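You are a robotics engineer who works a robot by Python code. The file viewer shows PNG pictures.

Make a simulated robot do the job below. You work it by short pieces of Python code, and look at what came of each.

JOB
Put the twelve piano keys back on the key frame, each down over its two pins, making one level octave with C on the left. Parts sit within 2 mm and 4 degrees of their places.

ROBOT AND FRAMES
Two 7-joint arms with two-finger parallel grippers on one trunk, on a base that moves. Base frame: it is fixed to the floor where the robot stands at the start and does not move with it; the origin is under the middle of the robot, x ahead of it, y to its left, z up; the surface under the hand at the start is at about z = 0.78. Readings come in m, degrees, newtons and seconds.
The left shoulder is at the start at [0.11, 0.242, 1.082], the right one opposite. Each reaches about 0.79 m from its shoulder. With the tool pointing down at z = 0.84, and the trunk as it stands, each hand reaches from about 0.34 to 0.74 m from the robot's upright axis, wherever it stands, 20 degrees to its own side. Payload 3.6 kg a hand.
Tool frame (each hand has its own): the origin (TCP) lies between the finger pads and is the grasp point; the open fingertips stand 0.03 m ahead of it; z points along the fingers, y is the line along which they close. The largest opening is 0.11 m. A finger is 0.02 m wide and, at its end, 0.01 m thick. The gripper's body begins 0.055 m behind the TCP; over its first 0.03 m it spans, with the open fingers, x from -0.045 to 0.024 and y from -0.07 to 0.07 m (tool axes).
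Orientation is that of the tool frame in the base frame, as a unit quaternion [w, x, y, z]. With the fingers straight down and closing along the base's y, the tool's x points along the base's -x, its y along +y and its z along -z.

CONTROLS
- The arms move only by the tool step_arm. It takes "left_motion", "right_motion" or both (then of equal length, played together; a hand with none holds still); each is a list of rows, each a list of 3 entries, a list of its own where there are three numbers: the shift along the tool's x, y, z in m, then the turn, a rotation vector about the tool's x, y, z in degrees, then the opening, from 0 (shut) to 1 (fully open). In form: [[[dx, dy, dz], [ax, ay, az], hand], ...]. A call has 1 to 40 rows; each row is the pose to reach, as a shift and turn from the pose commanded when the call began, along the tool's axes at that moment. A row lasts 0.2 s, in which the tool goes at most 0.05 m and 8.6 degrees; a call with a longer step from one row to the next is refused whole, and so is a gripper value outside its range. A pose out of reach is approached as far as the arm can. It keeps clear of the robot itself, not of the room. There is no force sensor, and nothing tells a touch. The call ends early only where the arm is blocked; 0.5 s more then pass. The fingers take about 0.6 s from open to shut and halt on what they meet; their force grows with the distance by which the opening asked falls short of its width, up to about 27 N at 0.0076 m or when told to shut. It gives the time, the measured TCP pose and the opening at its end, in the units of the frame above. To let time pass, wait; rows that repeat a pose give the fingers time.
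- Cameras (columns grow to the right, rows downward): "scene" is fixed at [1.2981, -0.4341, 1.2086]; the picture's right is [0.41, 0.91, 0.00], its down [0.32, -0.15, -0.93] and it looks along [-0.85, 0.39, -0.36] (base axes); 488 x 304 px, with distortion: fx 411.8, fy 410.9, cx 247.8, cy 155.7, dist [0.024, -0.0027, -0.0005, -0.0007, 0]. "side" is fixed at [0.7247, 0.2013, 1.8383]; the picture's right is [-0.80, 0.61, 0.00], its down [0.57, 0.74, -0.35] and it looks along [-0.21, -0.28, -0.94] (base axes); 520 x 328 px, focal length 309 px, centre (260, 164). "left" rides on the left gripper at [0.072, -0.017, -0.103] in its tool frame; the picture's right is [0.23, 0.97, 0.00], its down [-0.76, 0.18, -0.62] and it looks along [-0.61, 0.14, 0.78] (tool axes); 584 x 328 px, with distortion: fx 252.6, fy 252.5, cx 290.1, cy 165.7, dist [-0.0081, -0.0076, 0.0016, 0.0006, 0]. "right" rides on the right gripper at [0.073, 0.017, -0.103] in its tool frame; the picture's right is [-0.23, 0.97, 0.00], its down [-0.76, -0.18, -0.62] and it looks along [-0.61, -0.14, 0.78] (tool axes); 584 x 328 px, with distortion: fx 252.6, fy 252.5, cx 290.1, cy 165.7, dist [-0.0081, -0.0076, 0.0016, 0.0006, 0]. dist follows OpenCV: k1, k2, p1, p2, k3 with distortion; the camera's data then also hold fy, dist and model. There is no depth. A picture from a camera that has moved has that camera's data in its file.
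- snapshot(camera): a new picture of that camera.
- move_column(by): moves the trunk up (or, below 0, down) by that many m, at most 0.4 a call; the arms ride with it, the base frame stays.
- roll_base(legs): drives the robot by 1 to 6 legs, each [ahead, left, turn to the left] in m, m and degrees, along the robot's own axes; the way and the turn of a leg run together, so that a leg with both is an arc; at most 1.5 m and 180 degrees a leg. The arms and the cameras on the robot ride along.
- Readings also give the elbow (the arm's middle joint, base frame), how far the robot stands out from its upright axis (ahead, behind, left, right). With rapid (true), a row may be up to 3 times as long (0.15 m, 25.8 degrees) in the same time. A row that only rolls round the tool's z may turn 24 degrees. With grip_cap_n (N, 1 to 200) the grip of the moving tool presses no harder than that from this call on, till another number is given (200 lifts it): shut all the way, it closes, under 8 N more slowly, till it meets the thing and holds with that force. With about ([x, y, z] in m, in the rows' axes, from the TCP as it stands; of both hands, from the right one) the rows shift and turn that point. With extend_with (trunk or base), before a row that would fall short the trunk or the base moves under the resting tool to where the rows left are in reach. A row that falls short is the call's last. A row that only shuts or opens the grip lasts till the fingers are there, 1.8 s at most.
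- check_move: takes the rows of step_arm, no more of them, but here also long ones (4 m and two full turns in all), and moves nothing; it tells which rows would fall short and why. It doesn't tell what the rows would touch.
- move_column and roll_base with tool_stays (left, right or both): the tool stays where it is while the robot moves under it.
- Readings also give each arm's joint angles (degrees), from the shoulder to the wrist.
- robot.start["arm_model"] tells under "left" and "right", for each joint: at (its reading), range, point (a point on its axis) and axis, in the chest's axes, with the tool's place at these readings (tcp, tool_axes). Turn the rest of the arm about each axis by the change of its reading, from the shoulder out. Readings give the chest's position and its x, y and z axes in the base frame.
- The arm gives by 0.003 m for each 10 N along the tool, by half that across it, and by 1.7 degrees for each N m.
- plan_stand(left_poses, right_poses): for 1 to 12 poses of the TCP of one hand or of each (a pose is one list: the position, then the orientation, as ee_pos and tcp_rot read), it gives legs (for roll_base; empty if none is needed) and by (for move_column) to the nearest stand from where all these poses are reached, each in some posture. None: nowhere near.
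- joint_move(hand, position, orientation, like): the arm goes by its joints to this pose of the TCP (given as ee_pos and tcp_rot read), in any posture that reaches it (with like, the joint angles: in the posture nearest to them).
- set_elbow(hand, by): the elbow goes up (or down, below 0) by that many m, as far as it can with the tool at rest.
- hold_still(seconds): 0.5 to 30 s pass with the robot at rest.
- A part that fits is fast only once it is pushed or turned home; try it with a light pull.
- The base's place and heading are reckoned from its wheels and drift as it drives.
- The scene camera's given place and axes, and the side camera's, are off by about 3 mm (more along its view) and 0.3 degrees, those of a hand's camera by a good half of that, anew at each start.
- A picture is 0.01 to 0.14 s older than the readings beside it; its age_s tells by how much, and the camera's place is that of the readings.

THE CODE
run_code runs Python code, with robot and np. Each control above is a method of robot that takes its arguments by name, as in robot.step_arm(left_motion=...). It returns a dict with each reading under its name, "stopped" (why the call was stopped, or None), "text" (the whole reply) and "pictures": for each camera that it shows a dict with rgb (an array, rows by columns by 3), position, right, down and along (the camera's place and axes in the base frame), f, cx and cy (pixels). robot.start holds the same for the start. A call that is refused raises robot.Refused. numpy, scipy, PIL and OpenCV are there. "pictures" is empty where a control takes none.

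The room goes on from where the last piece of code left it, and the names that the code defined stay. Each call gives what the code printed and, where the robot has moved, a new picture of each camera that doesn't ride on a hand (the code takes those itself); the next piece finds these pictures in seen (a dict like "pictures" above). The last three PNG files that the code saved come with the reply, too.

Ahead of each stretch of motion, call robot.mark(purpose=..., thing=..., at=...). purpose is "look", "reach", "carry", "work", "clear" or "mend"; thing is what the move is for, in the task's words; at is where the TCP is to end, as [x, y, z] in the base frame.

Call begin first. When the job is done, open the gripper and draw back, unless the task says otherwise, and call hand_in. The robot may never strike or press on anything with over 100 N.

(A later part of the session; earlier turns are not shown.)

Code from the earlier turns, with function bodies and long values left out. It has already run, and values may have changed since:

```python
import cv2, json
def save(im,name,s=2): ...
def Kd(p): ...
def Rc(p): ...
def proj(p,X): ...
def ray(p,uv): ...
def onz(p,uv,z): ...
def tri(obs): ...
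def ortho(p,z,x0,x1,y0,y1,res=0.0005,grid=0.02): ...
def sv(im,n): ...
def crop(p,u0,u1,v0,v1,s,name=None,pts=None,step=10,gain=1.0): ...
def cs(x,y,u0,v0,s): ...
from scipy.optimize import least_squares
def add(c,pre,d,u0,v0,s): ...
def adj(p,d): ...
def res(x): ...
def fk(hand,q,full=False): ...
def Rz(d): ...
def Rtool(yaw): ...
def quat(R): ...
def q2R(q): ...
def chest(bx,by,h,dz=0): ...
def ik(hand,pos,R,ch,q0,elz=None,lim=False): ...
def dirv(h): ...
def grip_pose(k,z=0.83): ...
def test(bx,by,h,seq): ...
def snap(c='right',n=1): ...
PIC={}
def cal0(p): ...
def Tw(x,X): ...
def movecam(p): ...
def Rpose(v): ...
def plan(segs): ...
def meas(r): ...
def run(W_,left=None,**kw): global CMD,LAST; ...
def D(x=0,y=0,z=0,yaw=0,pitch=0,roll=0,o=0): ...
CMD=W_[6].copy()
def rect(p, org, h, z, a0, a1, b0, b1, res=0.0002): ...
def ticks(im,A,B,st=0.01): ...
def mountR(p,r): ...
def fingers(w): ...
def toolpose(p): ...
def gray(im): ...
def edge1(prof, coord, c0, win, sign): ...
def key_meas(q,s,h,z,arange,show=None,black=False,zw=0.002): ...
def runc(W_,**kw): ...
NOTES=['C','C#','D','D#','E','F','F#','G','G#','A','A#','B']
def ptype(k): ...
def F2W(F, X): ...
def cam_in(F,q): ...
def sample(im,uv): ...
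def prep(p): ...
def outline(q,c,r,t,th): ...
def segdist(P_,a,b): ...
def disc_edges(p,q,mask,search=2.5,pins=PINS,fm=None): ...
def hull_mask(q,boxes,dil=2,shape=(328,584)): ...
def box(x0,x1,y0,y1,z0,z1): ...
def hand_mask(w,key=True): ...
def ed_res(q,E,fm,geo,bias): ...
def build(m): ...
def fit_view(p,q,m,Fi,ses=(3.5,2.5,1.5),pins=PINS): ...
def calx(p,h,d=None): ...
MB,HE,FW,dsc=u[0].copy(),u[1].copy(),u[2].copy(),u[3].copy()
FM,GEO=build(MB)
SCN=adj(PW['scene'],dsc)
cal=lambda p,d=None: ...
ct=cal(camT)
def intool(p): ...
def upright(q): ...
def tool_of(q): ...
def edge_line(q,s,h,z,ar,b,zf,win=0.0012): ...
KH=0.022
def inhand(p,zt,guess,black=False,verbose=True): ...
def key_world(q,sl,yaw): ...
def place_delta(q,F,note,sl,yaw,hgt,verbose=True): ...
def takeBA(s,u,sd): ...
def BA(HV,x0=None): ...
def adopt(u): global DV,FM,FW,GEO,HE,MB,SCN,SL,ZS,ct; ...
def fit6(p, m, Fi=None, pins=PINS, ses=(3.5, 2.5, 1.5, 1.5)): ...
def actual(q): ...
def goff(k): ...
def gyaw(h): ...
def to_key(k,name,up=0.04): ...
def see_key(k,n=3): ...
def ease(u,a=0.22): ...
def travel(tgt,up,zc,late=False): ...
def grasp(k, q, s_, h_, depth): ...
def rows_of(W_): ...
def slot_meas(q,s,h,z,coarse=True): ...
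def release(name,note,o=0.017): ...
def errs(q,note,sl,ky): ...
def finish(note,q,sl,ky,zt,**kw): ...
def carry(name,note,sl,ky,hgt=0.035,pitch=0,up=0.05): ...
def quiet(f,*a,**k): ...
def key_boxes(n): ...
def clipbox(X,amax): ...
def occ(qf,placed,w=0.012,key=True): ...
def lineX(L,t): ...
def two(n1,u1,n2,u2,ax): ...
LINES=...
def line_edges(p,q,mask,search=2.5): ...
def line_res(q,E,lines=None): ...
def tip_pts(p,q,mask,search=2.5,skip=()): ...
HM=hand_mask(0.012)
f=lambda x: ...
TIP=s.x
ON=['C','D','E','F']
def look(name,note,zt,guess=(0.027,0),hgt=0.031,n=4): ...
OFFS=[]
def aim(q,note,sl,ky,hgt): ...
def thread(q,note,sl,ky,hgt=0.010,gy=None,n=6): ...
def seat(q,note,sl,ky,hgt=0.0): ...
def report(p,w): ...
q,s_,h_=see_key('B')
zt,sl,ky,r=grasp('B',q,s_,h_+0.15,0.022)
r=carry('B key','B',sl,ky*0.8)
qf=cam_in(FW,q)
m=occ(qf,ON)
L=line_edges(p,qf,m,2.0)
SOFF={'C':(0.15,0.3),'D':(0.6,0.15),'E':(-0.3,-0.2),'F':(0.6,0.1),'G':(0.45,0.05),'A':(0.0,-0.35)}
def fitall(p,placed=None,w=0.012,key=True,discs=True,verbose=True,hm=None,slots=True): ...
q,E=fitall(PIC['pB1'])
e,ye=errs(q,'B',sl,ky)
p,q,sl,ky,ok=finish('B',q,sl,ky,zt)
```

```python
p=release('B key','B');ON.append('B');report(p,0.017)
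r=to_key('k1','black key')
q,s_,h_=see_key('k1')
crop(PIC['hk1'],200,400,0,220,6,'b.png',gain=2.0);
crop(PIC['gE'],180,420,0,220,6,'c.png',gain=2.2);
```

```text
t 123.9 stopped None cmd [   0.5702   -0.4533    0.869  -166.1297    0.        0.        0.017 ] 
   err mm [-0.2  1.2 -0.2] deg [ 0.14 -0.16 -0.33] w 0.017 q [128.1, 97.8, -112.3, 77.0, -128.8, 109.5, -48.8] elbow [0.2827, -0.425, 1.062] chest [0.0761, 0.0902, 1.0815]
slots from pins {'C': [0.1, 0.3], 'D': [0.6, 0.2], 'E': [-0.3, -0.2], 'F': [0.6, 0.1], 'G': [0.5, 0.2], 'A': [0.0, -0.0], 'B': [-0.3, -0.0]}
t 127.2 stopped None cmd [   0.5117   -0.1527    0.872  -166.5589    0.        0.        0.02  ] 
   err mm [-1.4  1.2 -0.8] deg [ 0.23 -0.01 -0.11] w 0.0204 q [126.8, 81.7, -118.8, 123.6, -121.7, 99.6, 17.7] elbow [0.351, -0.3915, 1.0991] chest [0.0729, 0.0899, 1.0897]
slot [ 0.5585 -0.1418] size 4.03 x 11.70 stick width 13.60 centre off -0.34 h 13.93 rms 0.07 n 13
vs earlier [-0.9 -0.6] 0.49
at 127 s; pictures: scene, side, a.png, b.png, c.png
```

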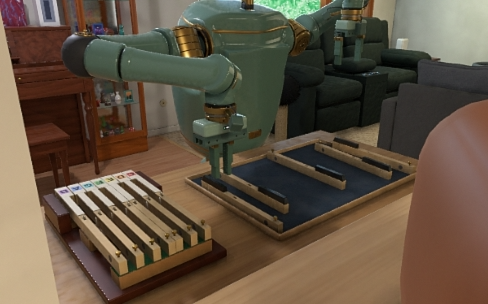

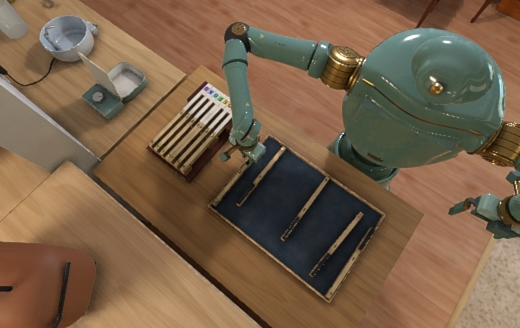

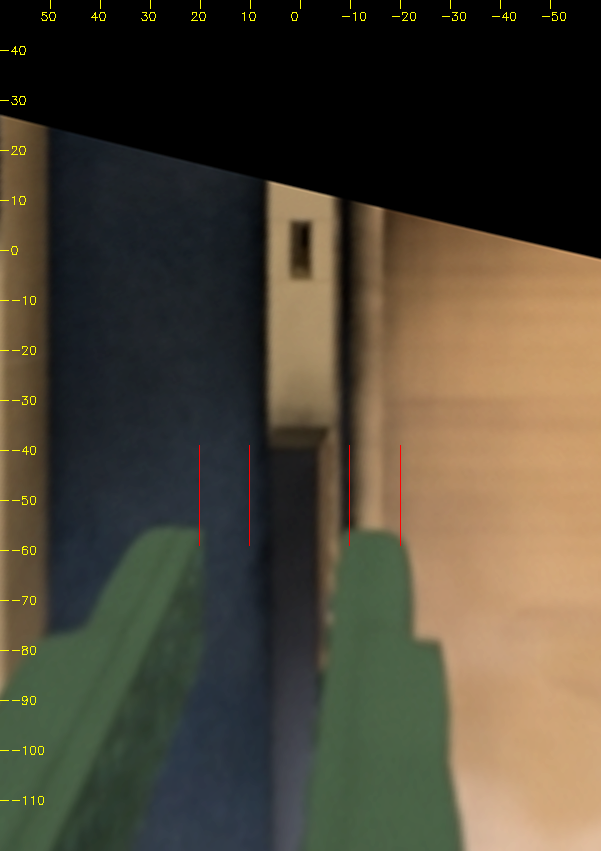

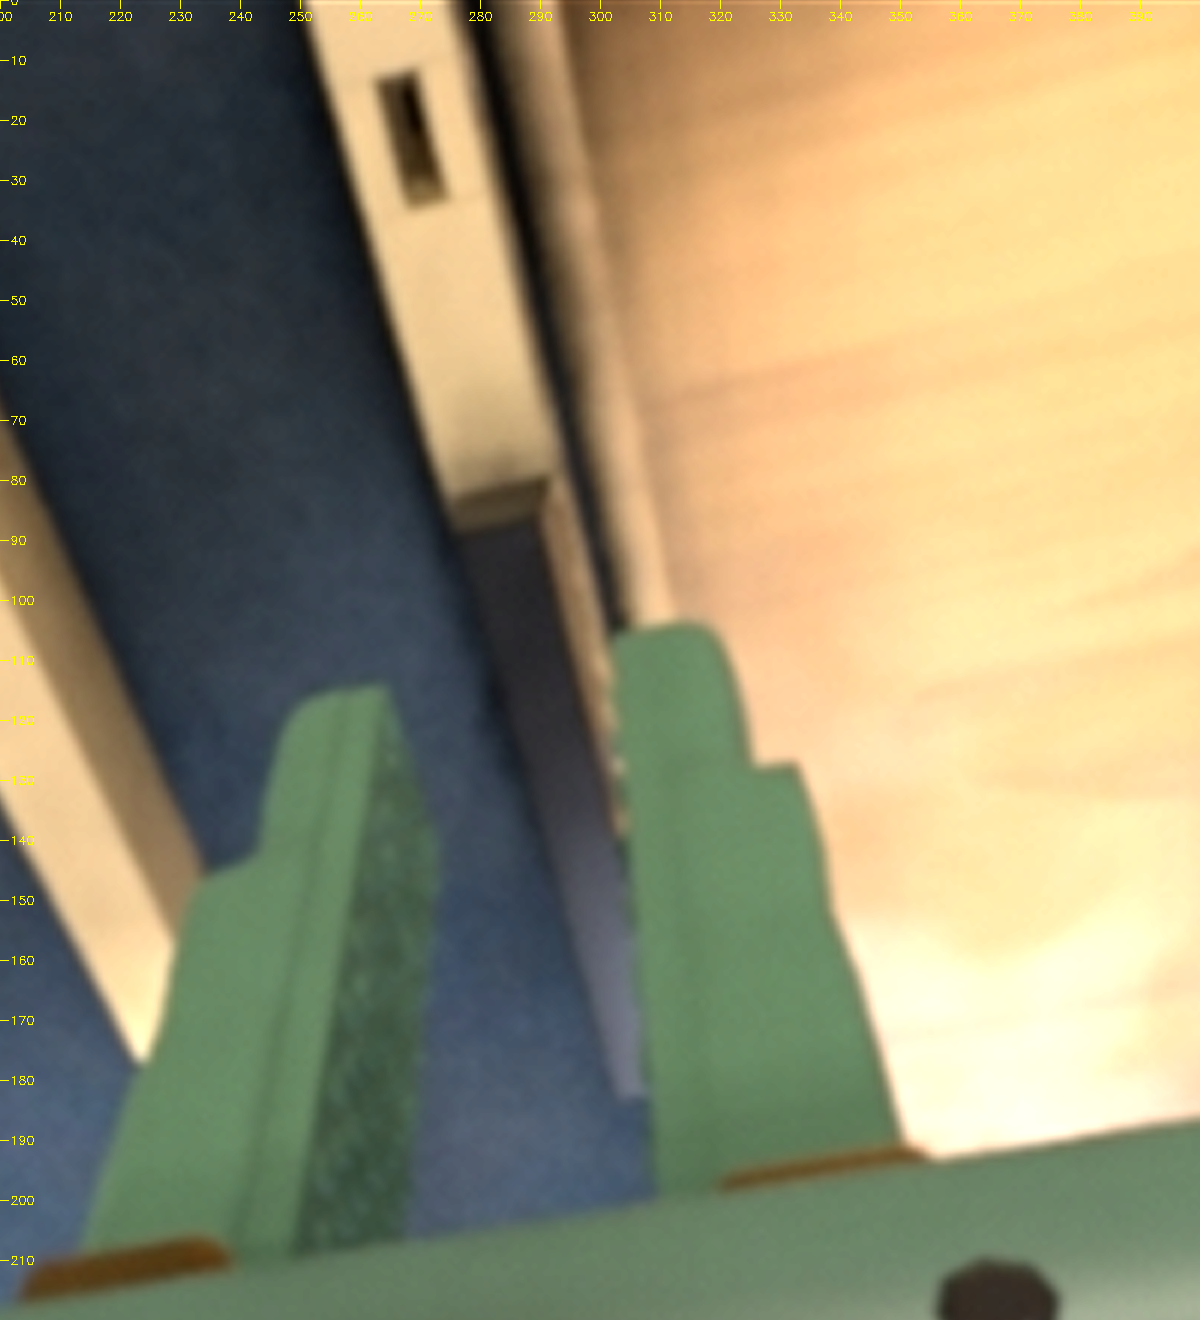

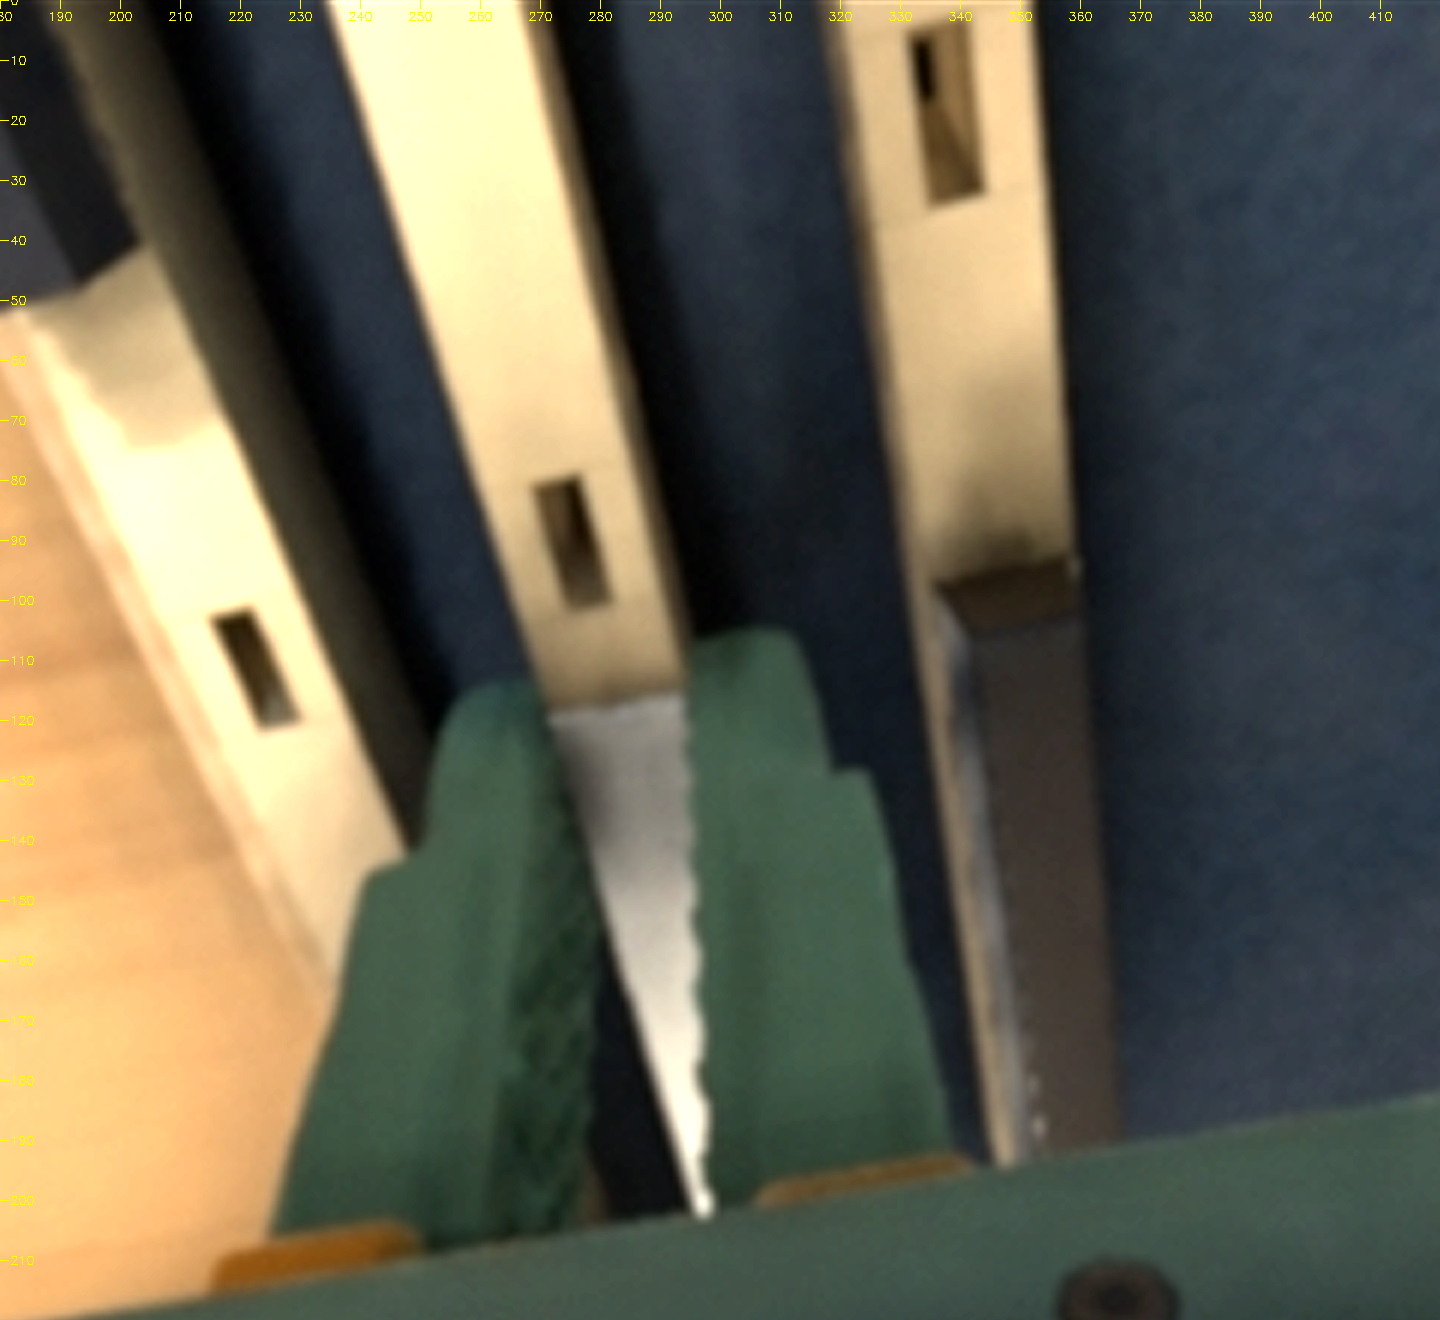

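```python
SOFF['B']=(-0.3,0.0);SOFF['A']=(0.0,-0.1);SOFF['G']=(0.5,0.2)
def hand_mask(w,key=True):
    b=[]
    for s in(-1,1):
        b.append(box(-0.0105,0.0115,s*w/2,s*(w/2+0.0105),0,0.0295));b.append(box(-0.0105,0.0115,s*w/2,s*(w/2+0.0145),-0.05,0.009))
    if key: b.append(box(-0.13,0.0,-0.0055,0.0055,0.02,0.034));b.append(box(-0.13,0.075,-0.0065,0.0065,0.033,0.056))
    m=hull_mask(ct,b).astype(np.uint8)
    cv2.fillPoly(m,[np.array([[0,328],[45,300],[92,231],[210,208],[480,170],[495,185],[545,240],[584,328]])],1)
    return m>0
def inhand(p,zt,guess,black=True,verbose=True):
    q=upright(intool(p));s1,sz=slot_meas(q,guess,0,zt)
    ar=np.arange(-0.032,0.02,0.002);ar=ar[proj(q,np.c_[s1[0]+ar+0.001,s1[1]+0.0062+0*ar,zt+0*ar])[:,1]>2]
    e=edge_line(q,s1,0,zt,ar,0.0064,lambda a:0,0.0009);e=e[e[:,2]>2]
    f=least_squares(lambda c:(c[0]*e[:,0]+c[1]-e[:,1])/1e-4,[0,0.0064],loss='soft_l1',x_scale=[1e-3,1e-4])
    if verbose: print('in hand: slot',s1*1e3,'size',np.array(sz)*1e3,'yaw %.2f half width %.2f rms %.2f n %d'%(np.degrees(f.x[0]),f.x[1]*1e3,np.std(f.fun)*0.1,len(e)))
    return np.array([s1[0],s1[1],zt]),np.degrees(f.x[0])
zt,sl,ky,r=grasp('k1',q,s_,h_,0.0332)
assert 0.007<r['right_width']<0.0135 and abs(sl[1])<0.0015
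t_=F2W(FW,FM['bC#'])-dirv(FW[3])*0.049
robot.mark(purpose='carry',thing='black key',at=[float(t_[0]),float(t_[1]),0.879])
r=runc(plan([(0,3,D(z=0.02))]))
PIC['lk1']=p=snap(n=3);sl1,ky1=inhand(p,zt,sl[:2])
a=crop(PIC['gk1'],220,340,0,210,5,gain=1.8);b=crop(p,220,340,0,210,5,gain=1.8);sv(np.hstack([a,b]),'a.png')
crop(snap('scene',4),180,310,140,240,10,'b.png',gain=1.4);
```

```text
t 129.1 stopped None cmd [   0.5122   -0.1535    0.8404 -166.3052    0.        0.        0.    ] 
   err mm [-1.4  0.  -0.1] deg [-0.03 -0.03 -0.23] w 0.0096 q [122.0, 81.1, -120.0, 122.8, -122.5, 93.3, 20.7] elbow [0.3557, -0.387, 1.0926] chest [0.0732, 0.0899, 1.0896]
z cmd/cam/read 0.8403929665453425 0.8417943406272548 0.8403 zt -0.03370223748607726 width 0.0096
in hand: slot [49.0739  0.0279] size [ 4.1176 11.7873] yaw 0.17 half width 6.50 rms 0.03 n 24
t 130.2 stopped None cmd [   0.5122   -0.1535    0.8604 -166.3052    0.        0.        0.    ] 
   err mm [ 0.1 -0.6 -1.6] deg [-0.03 -0.14 -0.21] w 0.0096 q [124.1, 81.5, -118.3, 123.0, -122.0, 97.4, 18.5] elbow [0.3526, -0.3911, 1.0973] chest [0.0732, 0.0899, 1.0897]
in hand: slot [49.0321 -0.0188] size [ 4.0674 11.7261] yaw 0.15 half width 6.49 rms 0.03 n 24
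at 130 s; pictures: scene, side, a.png, b.png
```

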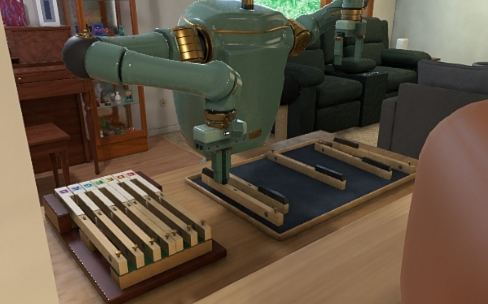

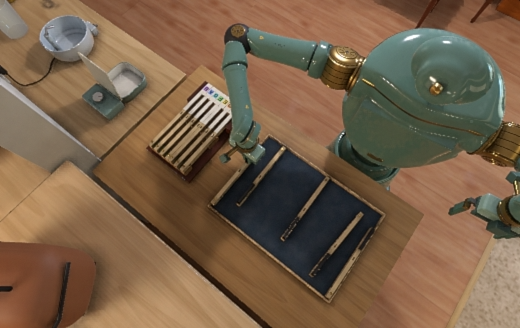

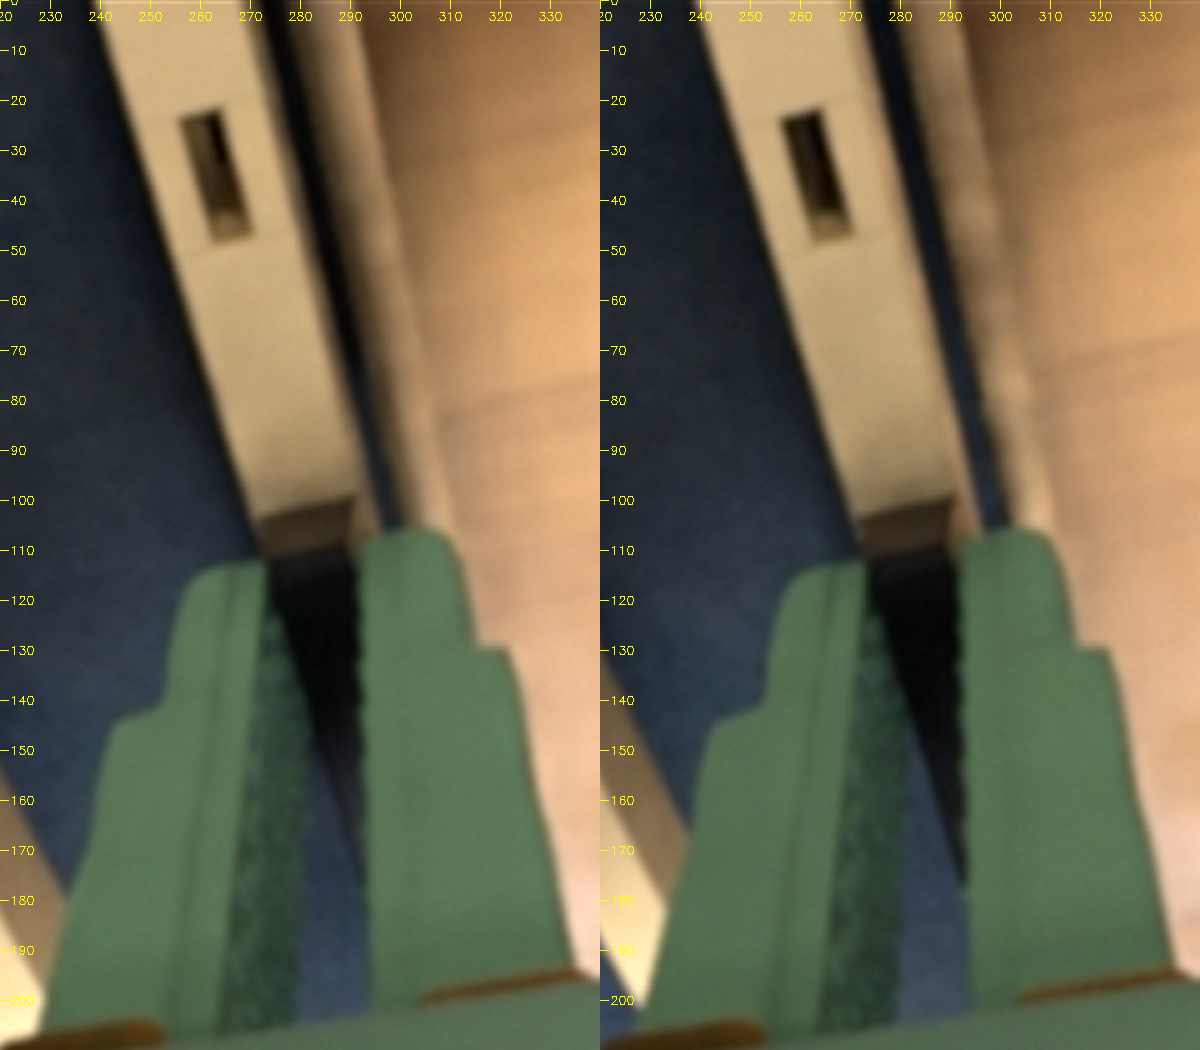

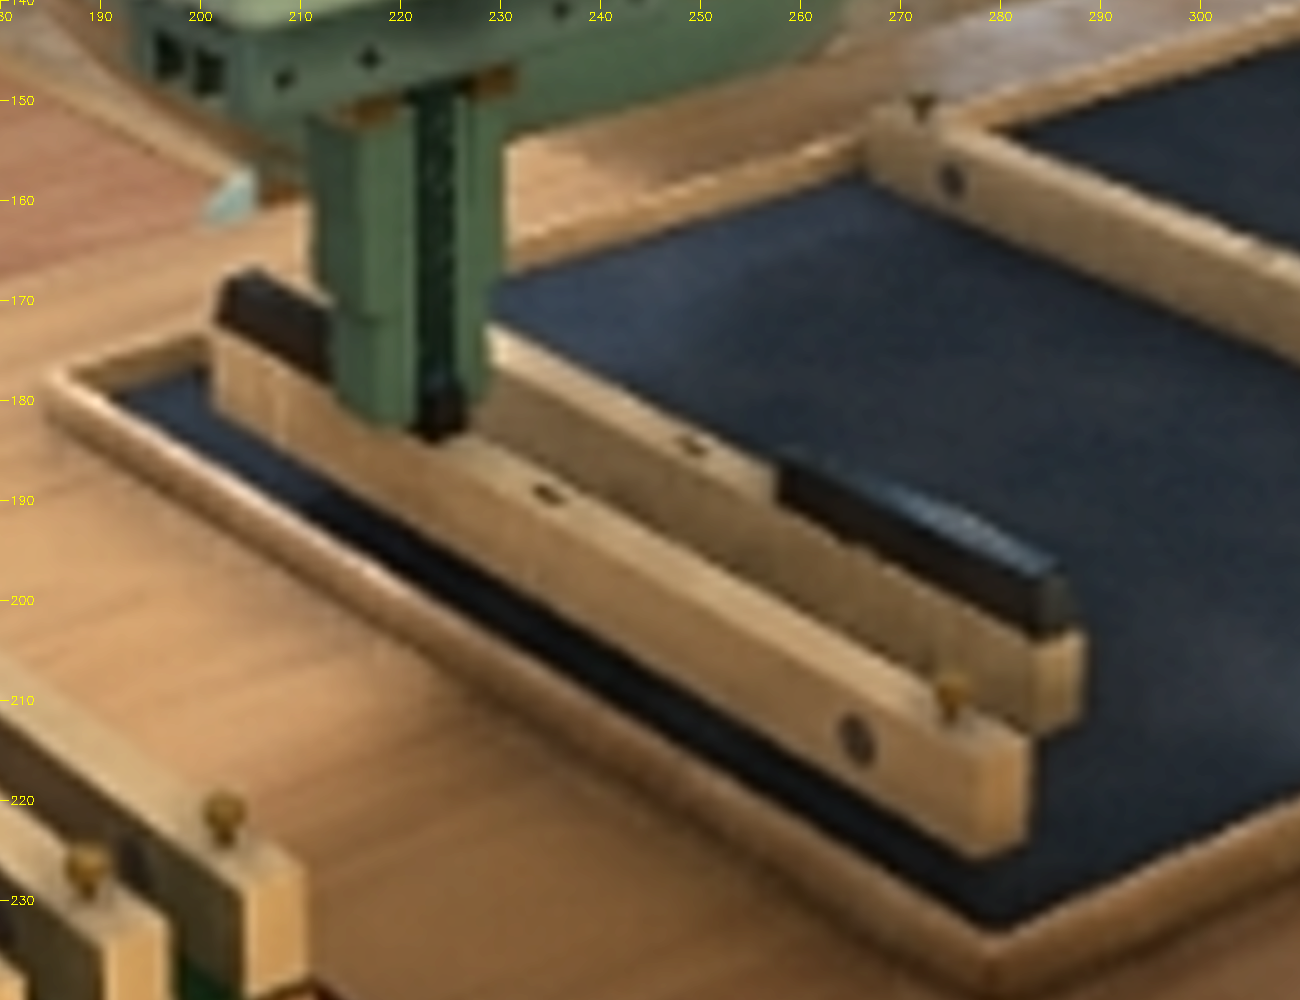

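```python
ps0=snap('scene',8)
def backview(ps,a=0.160):
    qs=cam_in(FW,dict(SCN,rgb=ps['rgb']))
    B=np.arange(0.1,-0.1,-0.000125);Z=np.arange(0.07,-0.012,-0.000125)
    X=np.stack(np.broadcast_arrays(a,B[None,:],Z[:,None]),-1);uv=proj(qs,X).astype(np.float32)
    im=cv2.remap(ps['rgb'],uv[...,0],uv[...,1],cv2.INTER_CUBIC);im=np.clip(im*1.3,0,255).astype(np.uint8)
    for n in NOTES:
        for s in(-1,1):
            c=int(round((B[0]-FM['b'+n][1]-s*0.00635)/0.000125))
            for z0,z1 in((0.0,0.004),(0.018,0.022)): cv2.line(im,(c,int((Z[0]-z0)/0.000125)),(c,int((Z[0]-z1)/0.000125)),(0,255,255),1)
    return im
HOFF=D(-0.0005,0.0002,-0.0005,0.11)
r=carry('black key','C#',sl1,ky1,0.035,0,0.035)
p,q,E,sl,ky,d=look('pC#1','C#',zt,sl[:2]);print(actual(q)-CMD)
crop(p,180,580,0,220,4,'a.png',pts=[e[2] for e in E],gain=1.3);
sv(np.vstack([backview(ps0),backview(snap('scene',8))]),'b.png')
```

```text
t 132.8 stopped None cmd [   0.5339   -0.3206    0.9149 -166.3847    0.        0.        0.    ] 
   err mm [0.6 0.8 0.8] deg [ 0.05 -0.14 -0.21] w 0.0096 q [130.2, 100.3, -106.3, 107.2, -134.9, 123.9, -28.7] elbow [0.2682, -0.4319, 1.059] chest [0.0755, 0.091, 1.0833]
fit disc/line/tip/slot 11 65 4 4 rms 0.43 d mm [ 0.34  1.29 -0.4 ] deg [ 0.01 -0.01  0.01] sd yaw 0.07
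in hand: slot [49.1106 -0.0942] size [ 4.0376 11.7396] yaw 0.23 half width 6.31 rms 0.09 n 20
hole from pin (back,left,up) mm [ 0.47 -0.84 34.91] yaw err 0.04 front left mm -0.91 tool tilt [-0.06  0.02]
[ 0.0001 -0.0004 -0.0005  0.0691 -0.0628 -0.0245  0.    ]
at 133 s; pictures: scene, side, a.png, b.png
```

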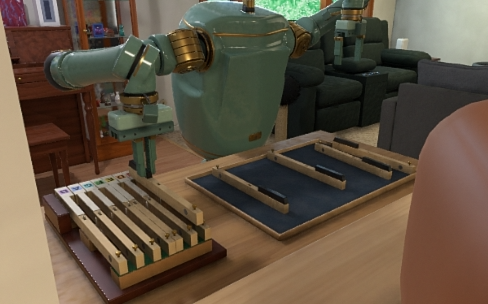

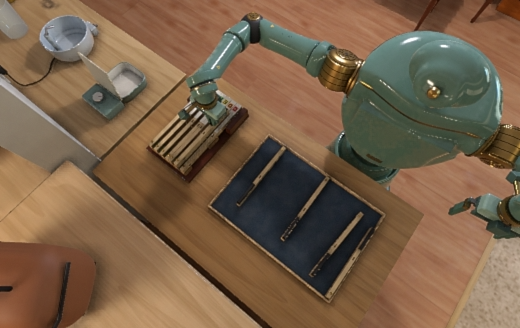

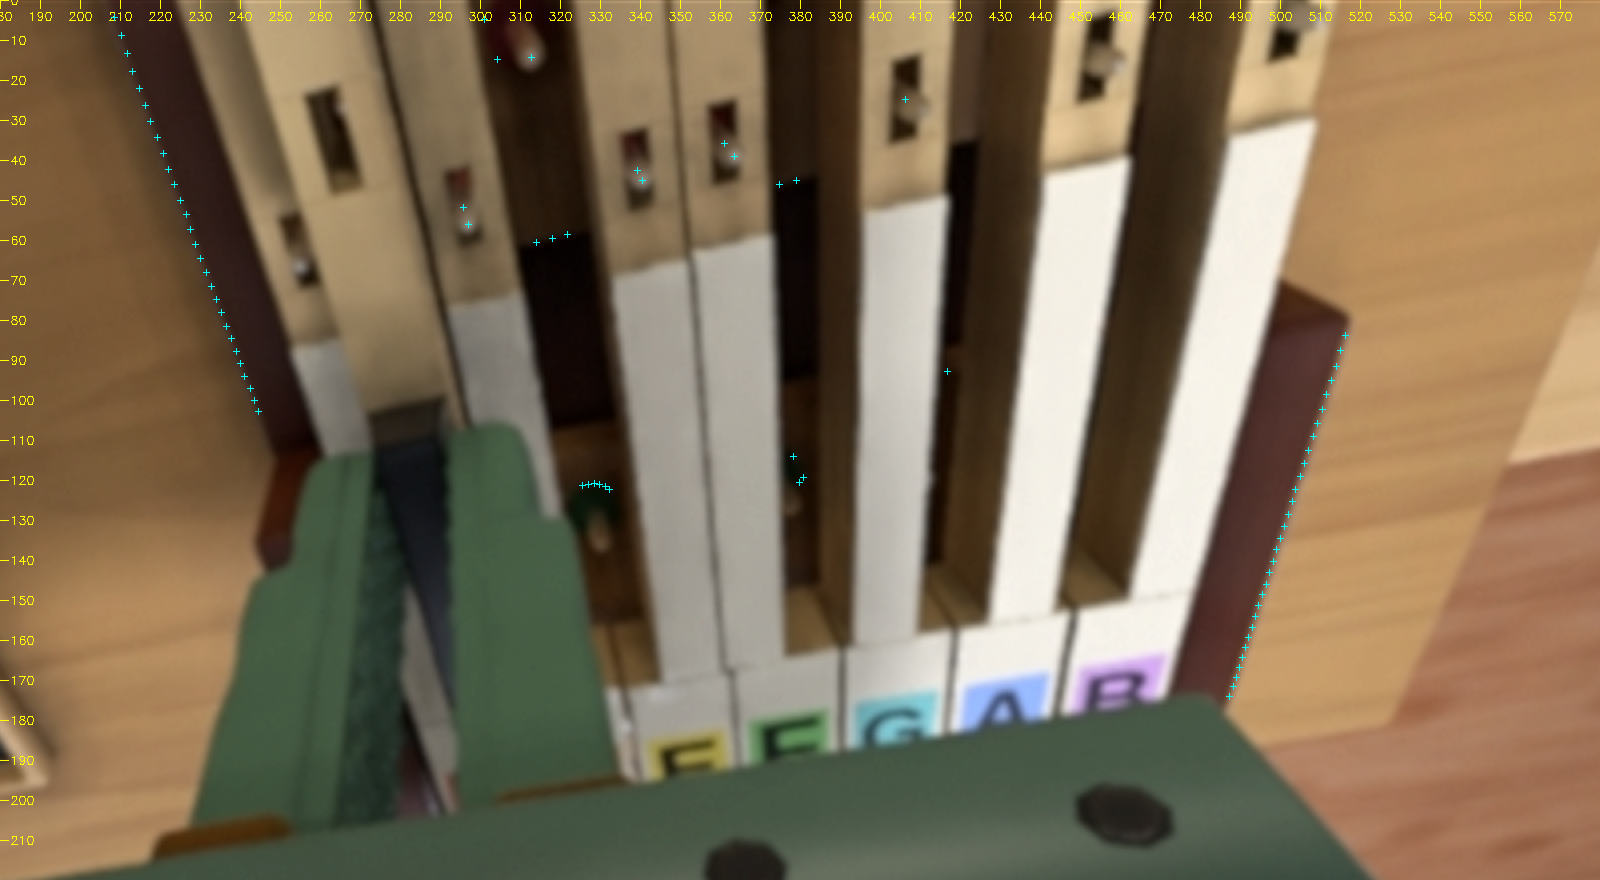

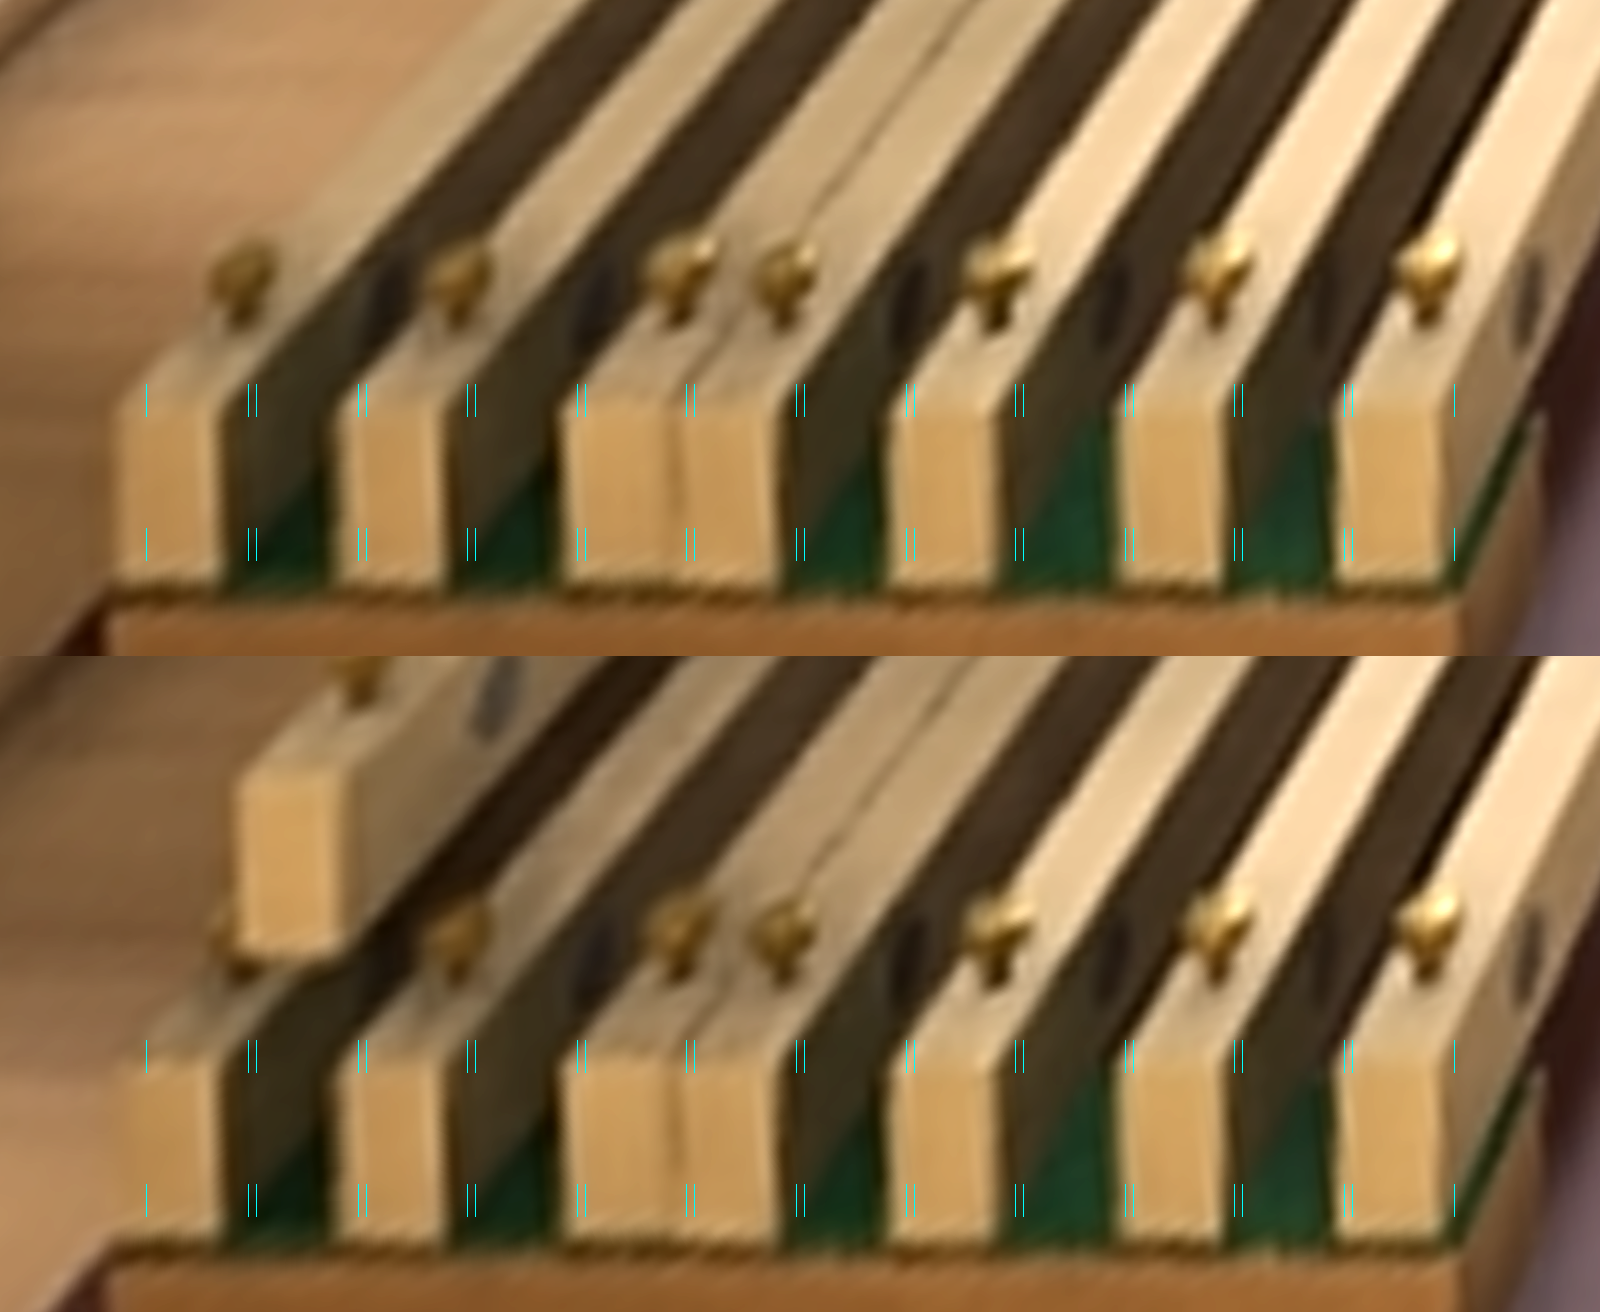

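```python
def back_centre(ps,b0,z0,z1,a=0.165):
    qs=cam_in(FW,dict(SCN,rgb=ps['rgb']));B=np.arange(b0+0.011,b0-0.011,-0.0001);Z=np.arange(z0,z1,0.0005)
    X=np.stack(np.broadcast_arrays(a,B[None,:],Z[:,None]),-1);uv=proj(qs,X).astype(np.float32)
    pr=cv2.remap(ps['rgb'].astype(np.float32),uv[...,0],uv[...,1],cv2.INTER_CUBIC)[...,0].mean(0)
    e1,g1=edge1(pr,B,b0+0.0064,0.003,-1);e0,g0=edge1(pr,B,b0-0.0064,0.003,1)
    return (e0+e1)/2-b0,e1-e0
print({n:np.round(np.array(back_centre(ps0,FM['b'+n][1],0.004,0.016))*1e3,2) for n in 'CDGAB'})
print(np.array(back_centre(snap('scene',8),FM['bC#'][1],0.04,0.052))*1e3)
KY=ky1;sl0=sl.copy()
def aimb(q,note,sl,ky,hgt,db=0,dyaw=0):
    d=aim(q,note,sl,ky,hgt);d[:3]+=dirv(FW[3]+90)*db;d[3]+=dyaw;d[:3]-=dirv(FW[3]+90)*np.radians(dyaw)*sl[0];return d
OFFS.clear();d=aimb(q,'C#',sl,KY,0.0268,0.0003);print(d)
r=runc(plan([(0,1.2,d*[1,1,0,1,1,1,1]),(0.5,3,d*[0,0,1,0,0,0,0])]))
p,q,E,sl,ky,d=look('pC#2','C#',zt,sl[:2]);print(actual(q)-CMD);place_delta(q,FW,'C#',sl,KY,0)
ps=snap('scene',8);print(np.array(back_centre(ps,FM['bC#'][1],0.032,0.044))*1e3)
crop(p,180,580,0,220,4,'a.png',gain=1.3);sv(backview(ps,0.165),'b.png')
```

```text
{'C': array([ 0.33, 12.46]), 'D': array([ 0.31, 12.95]), 'G': array([ 0.47, 13.27]), 'A': array([-0.45, 12.81]), 'B': array([ 0.18, 12.69])}
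[-0.7736 12.1305]
[-0.0005  0.0008 -0.0081  0.0082  0.      0.      0.    ]
t 133.9 stopped None cmd [   0.5333   -0.3198    0.9068 -166.3766    0.        0.        0.    ] 
   err mm [ 0.6  0.9 -0.9] deg [ 0.04 -0.13 -0.1 ] w 0.0096 q [129.9, 100.6, -107.5, 107.7, -134.1, 121.8, -27.2] elbow [0.2687, -0.4274, 1.0562] chest [0.0756, 0.091, 1.0833]
fit disc/line/tip/slot 15 64 6 4 rms 0.88 d mm [ 0.13 -0.53 -0.99] deg [0.12 0.   0.11] sd yaw 0.07
in hand: slot [49.1145 -0.12  ] size [ 4.0743 11.7112] yaw 0.13 half width 6.35 rms 0.06 n 21
hole from pin (back,left,up) mm [-0.29  0.77 26.7 ] yaw err -0.01 front left mm 0.78 tool tilt [-0.03 -0.01]
[-0.0005  0.0002 -0.0007  0.111  -0.0334  0.008   0.    ]
hole from pin (back,left,up) mm [-0.29  0.77 26.7 ] yaw err 0.01 front left mm 0.75 tool tilt [-0.03 -0.01]
[ 0.1394 13.0991]
at 134 s; pictures: scene, side, a.png, b.png
```

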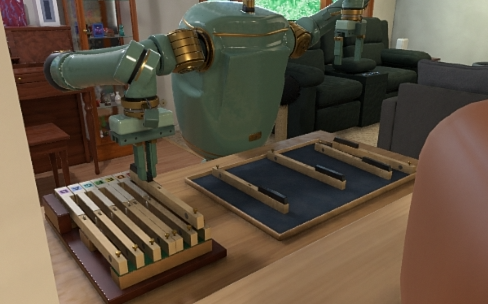

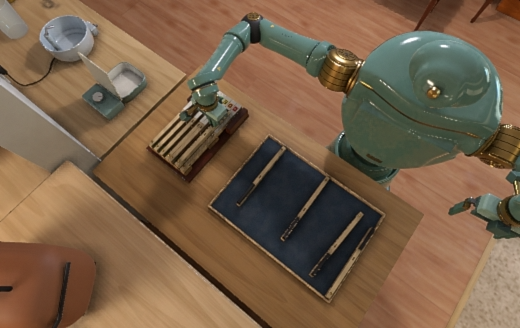

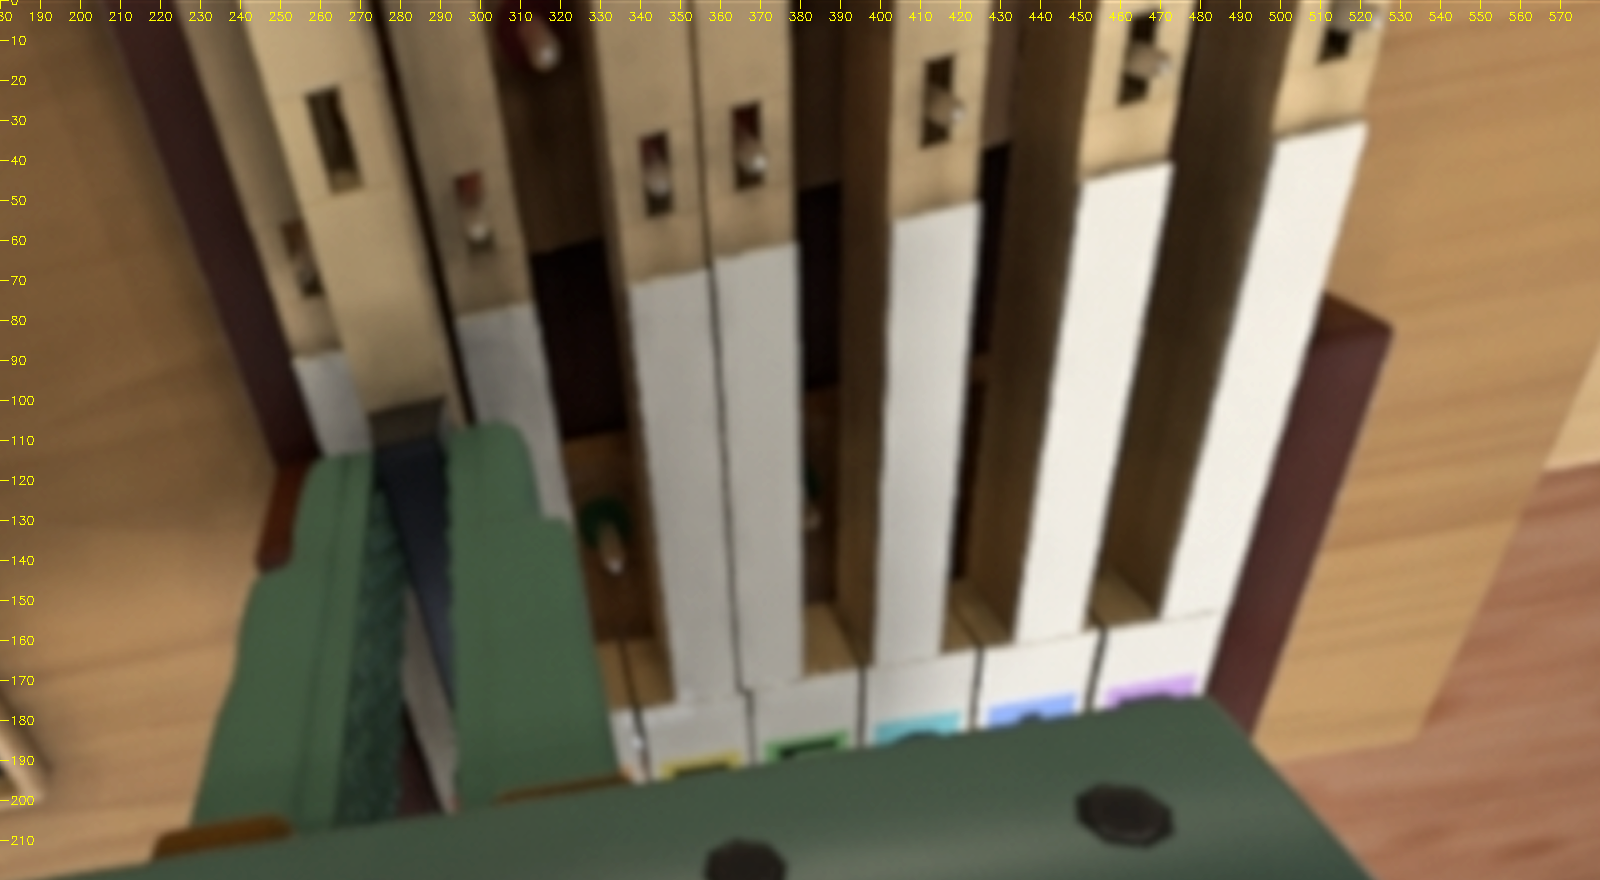

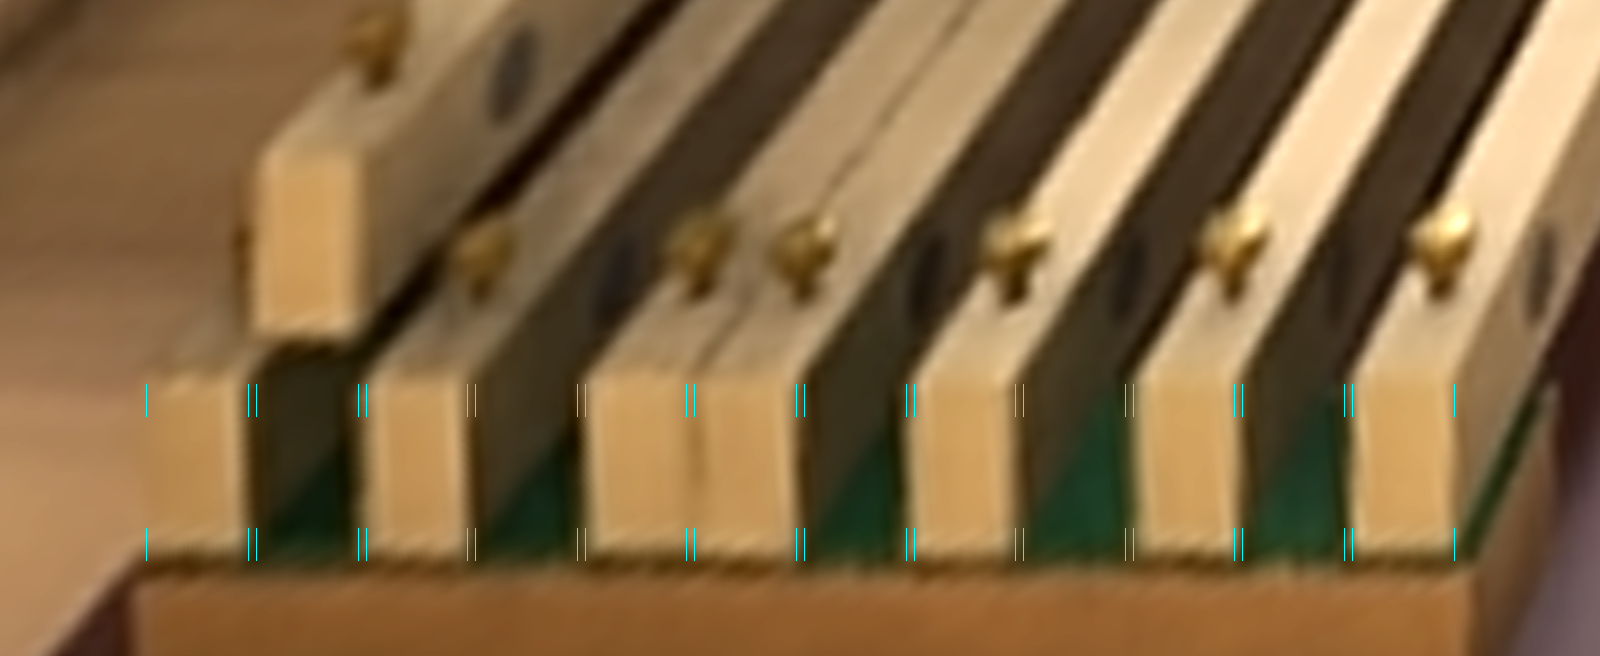

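```python
d=D(z=-0.0088,yaw=0.06);d[:3]+=dirv(FW[3]+90)*(-0.0004)+dirv(FW[3])*0.0001
r=runc(plan([(0,1.2,d*[1,1,0,1,1,1,1]),(0.5,3,d*[0,0,1,0,0,0,0])]))
p,q,E,sl,ky,d=look('pC#3','C#',zt,sl[:2]);print(actual(q)-CMD)
ps=snap('scene',8)
crop(p,180,580,0,220,4,'a.png',gain=1.3);crop(ps,30,230,150,290,8,'b.png',gain=1.3);
```

```text
t 134.9 stopped None cmd [   0.5335   -0.3201    0.898  -166.3166    0.        0.        0.    ] 
   err mm [-0.4  0.3  0.9] deg [-0.02 -0.14 -0.21] w 0.0096 q [134.2, 101.1, -112.8, 107.6, -134.7, 120.8, -26.8] elbow [0.2667, -0.4299, 1.0539] chest [0.0755, 0.0905, 1.0837]
fit disc/line/tip/slot 17 63 8 5 rms 0.79 d mm [-0.16  0.32 -0.36] deg [ 0.08 -0.05  0.18] sd yaw 0.06
in hand: slot [49.1108 -0.2146] size [ 4.1451 11.7134] yaw -0.06 half width 6.39 rms 0.04 n 23
hole from pin (back,left,up) mm [-0.59 -0.07 18.57] yaw err -0.24 front left mm 0.34 tool tilt [-0.02  0.04]
[-0.0008 -0.0002  0.      0.0095 -0.022  -0.0353  0.    ]
at 135 s; pictures: scene, side, a.png, b.png
```

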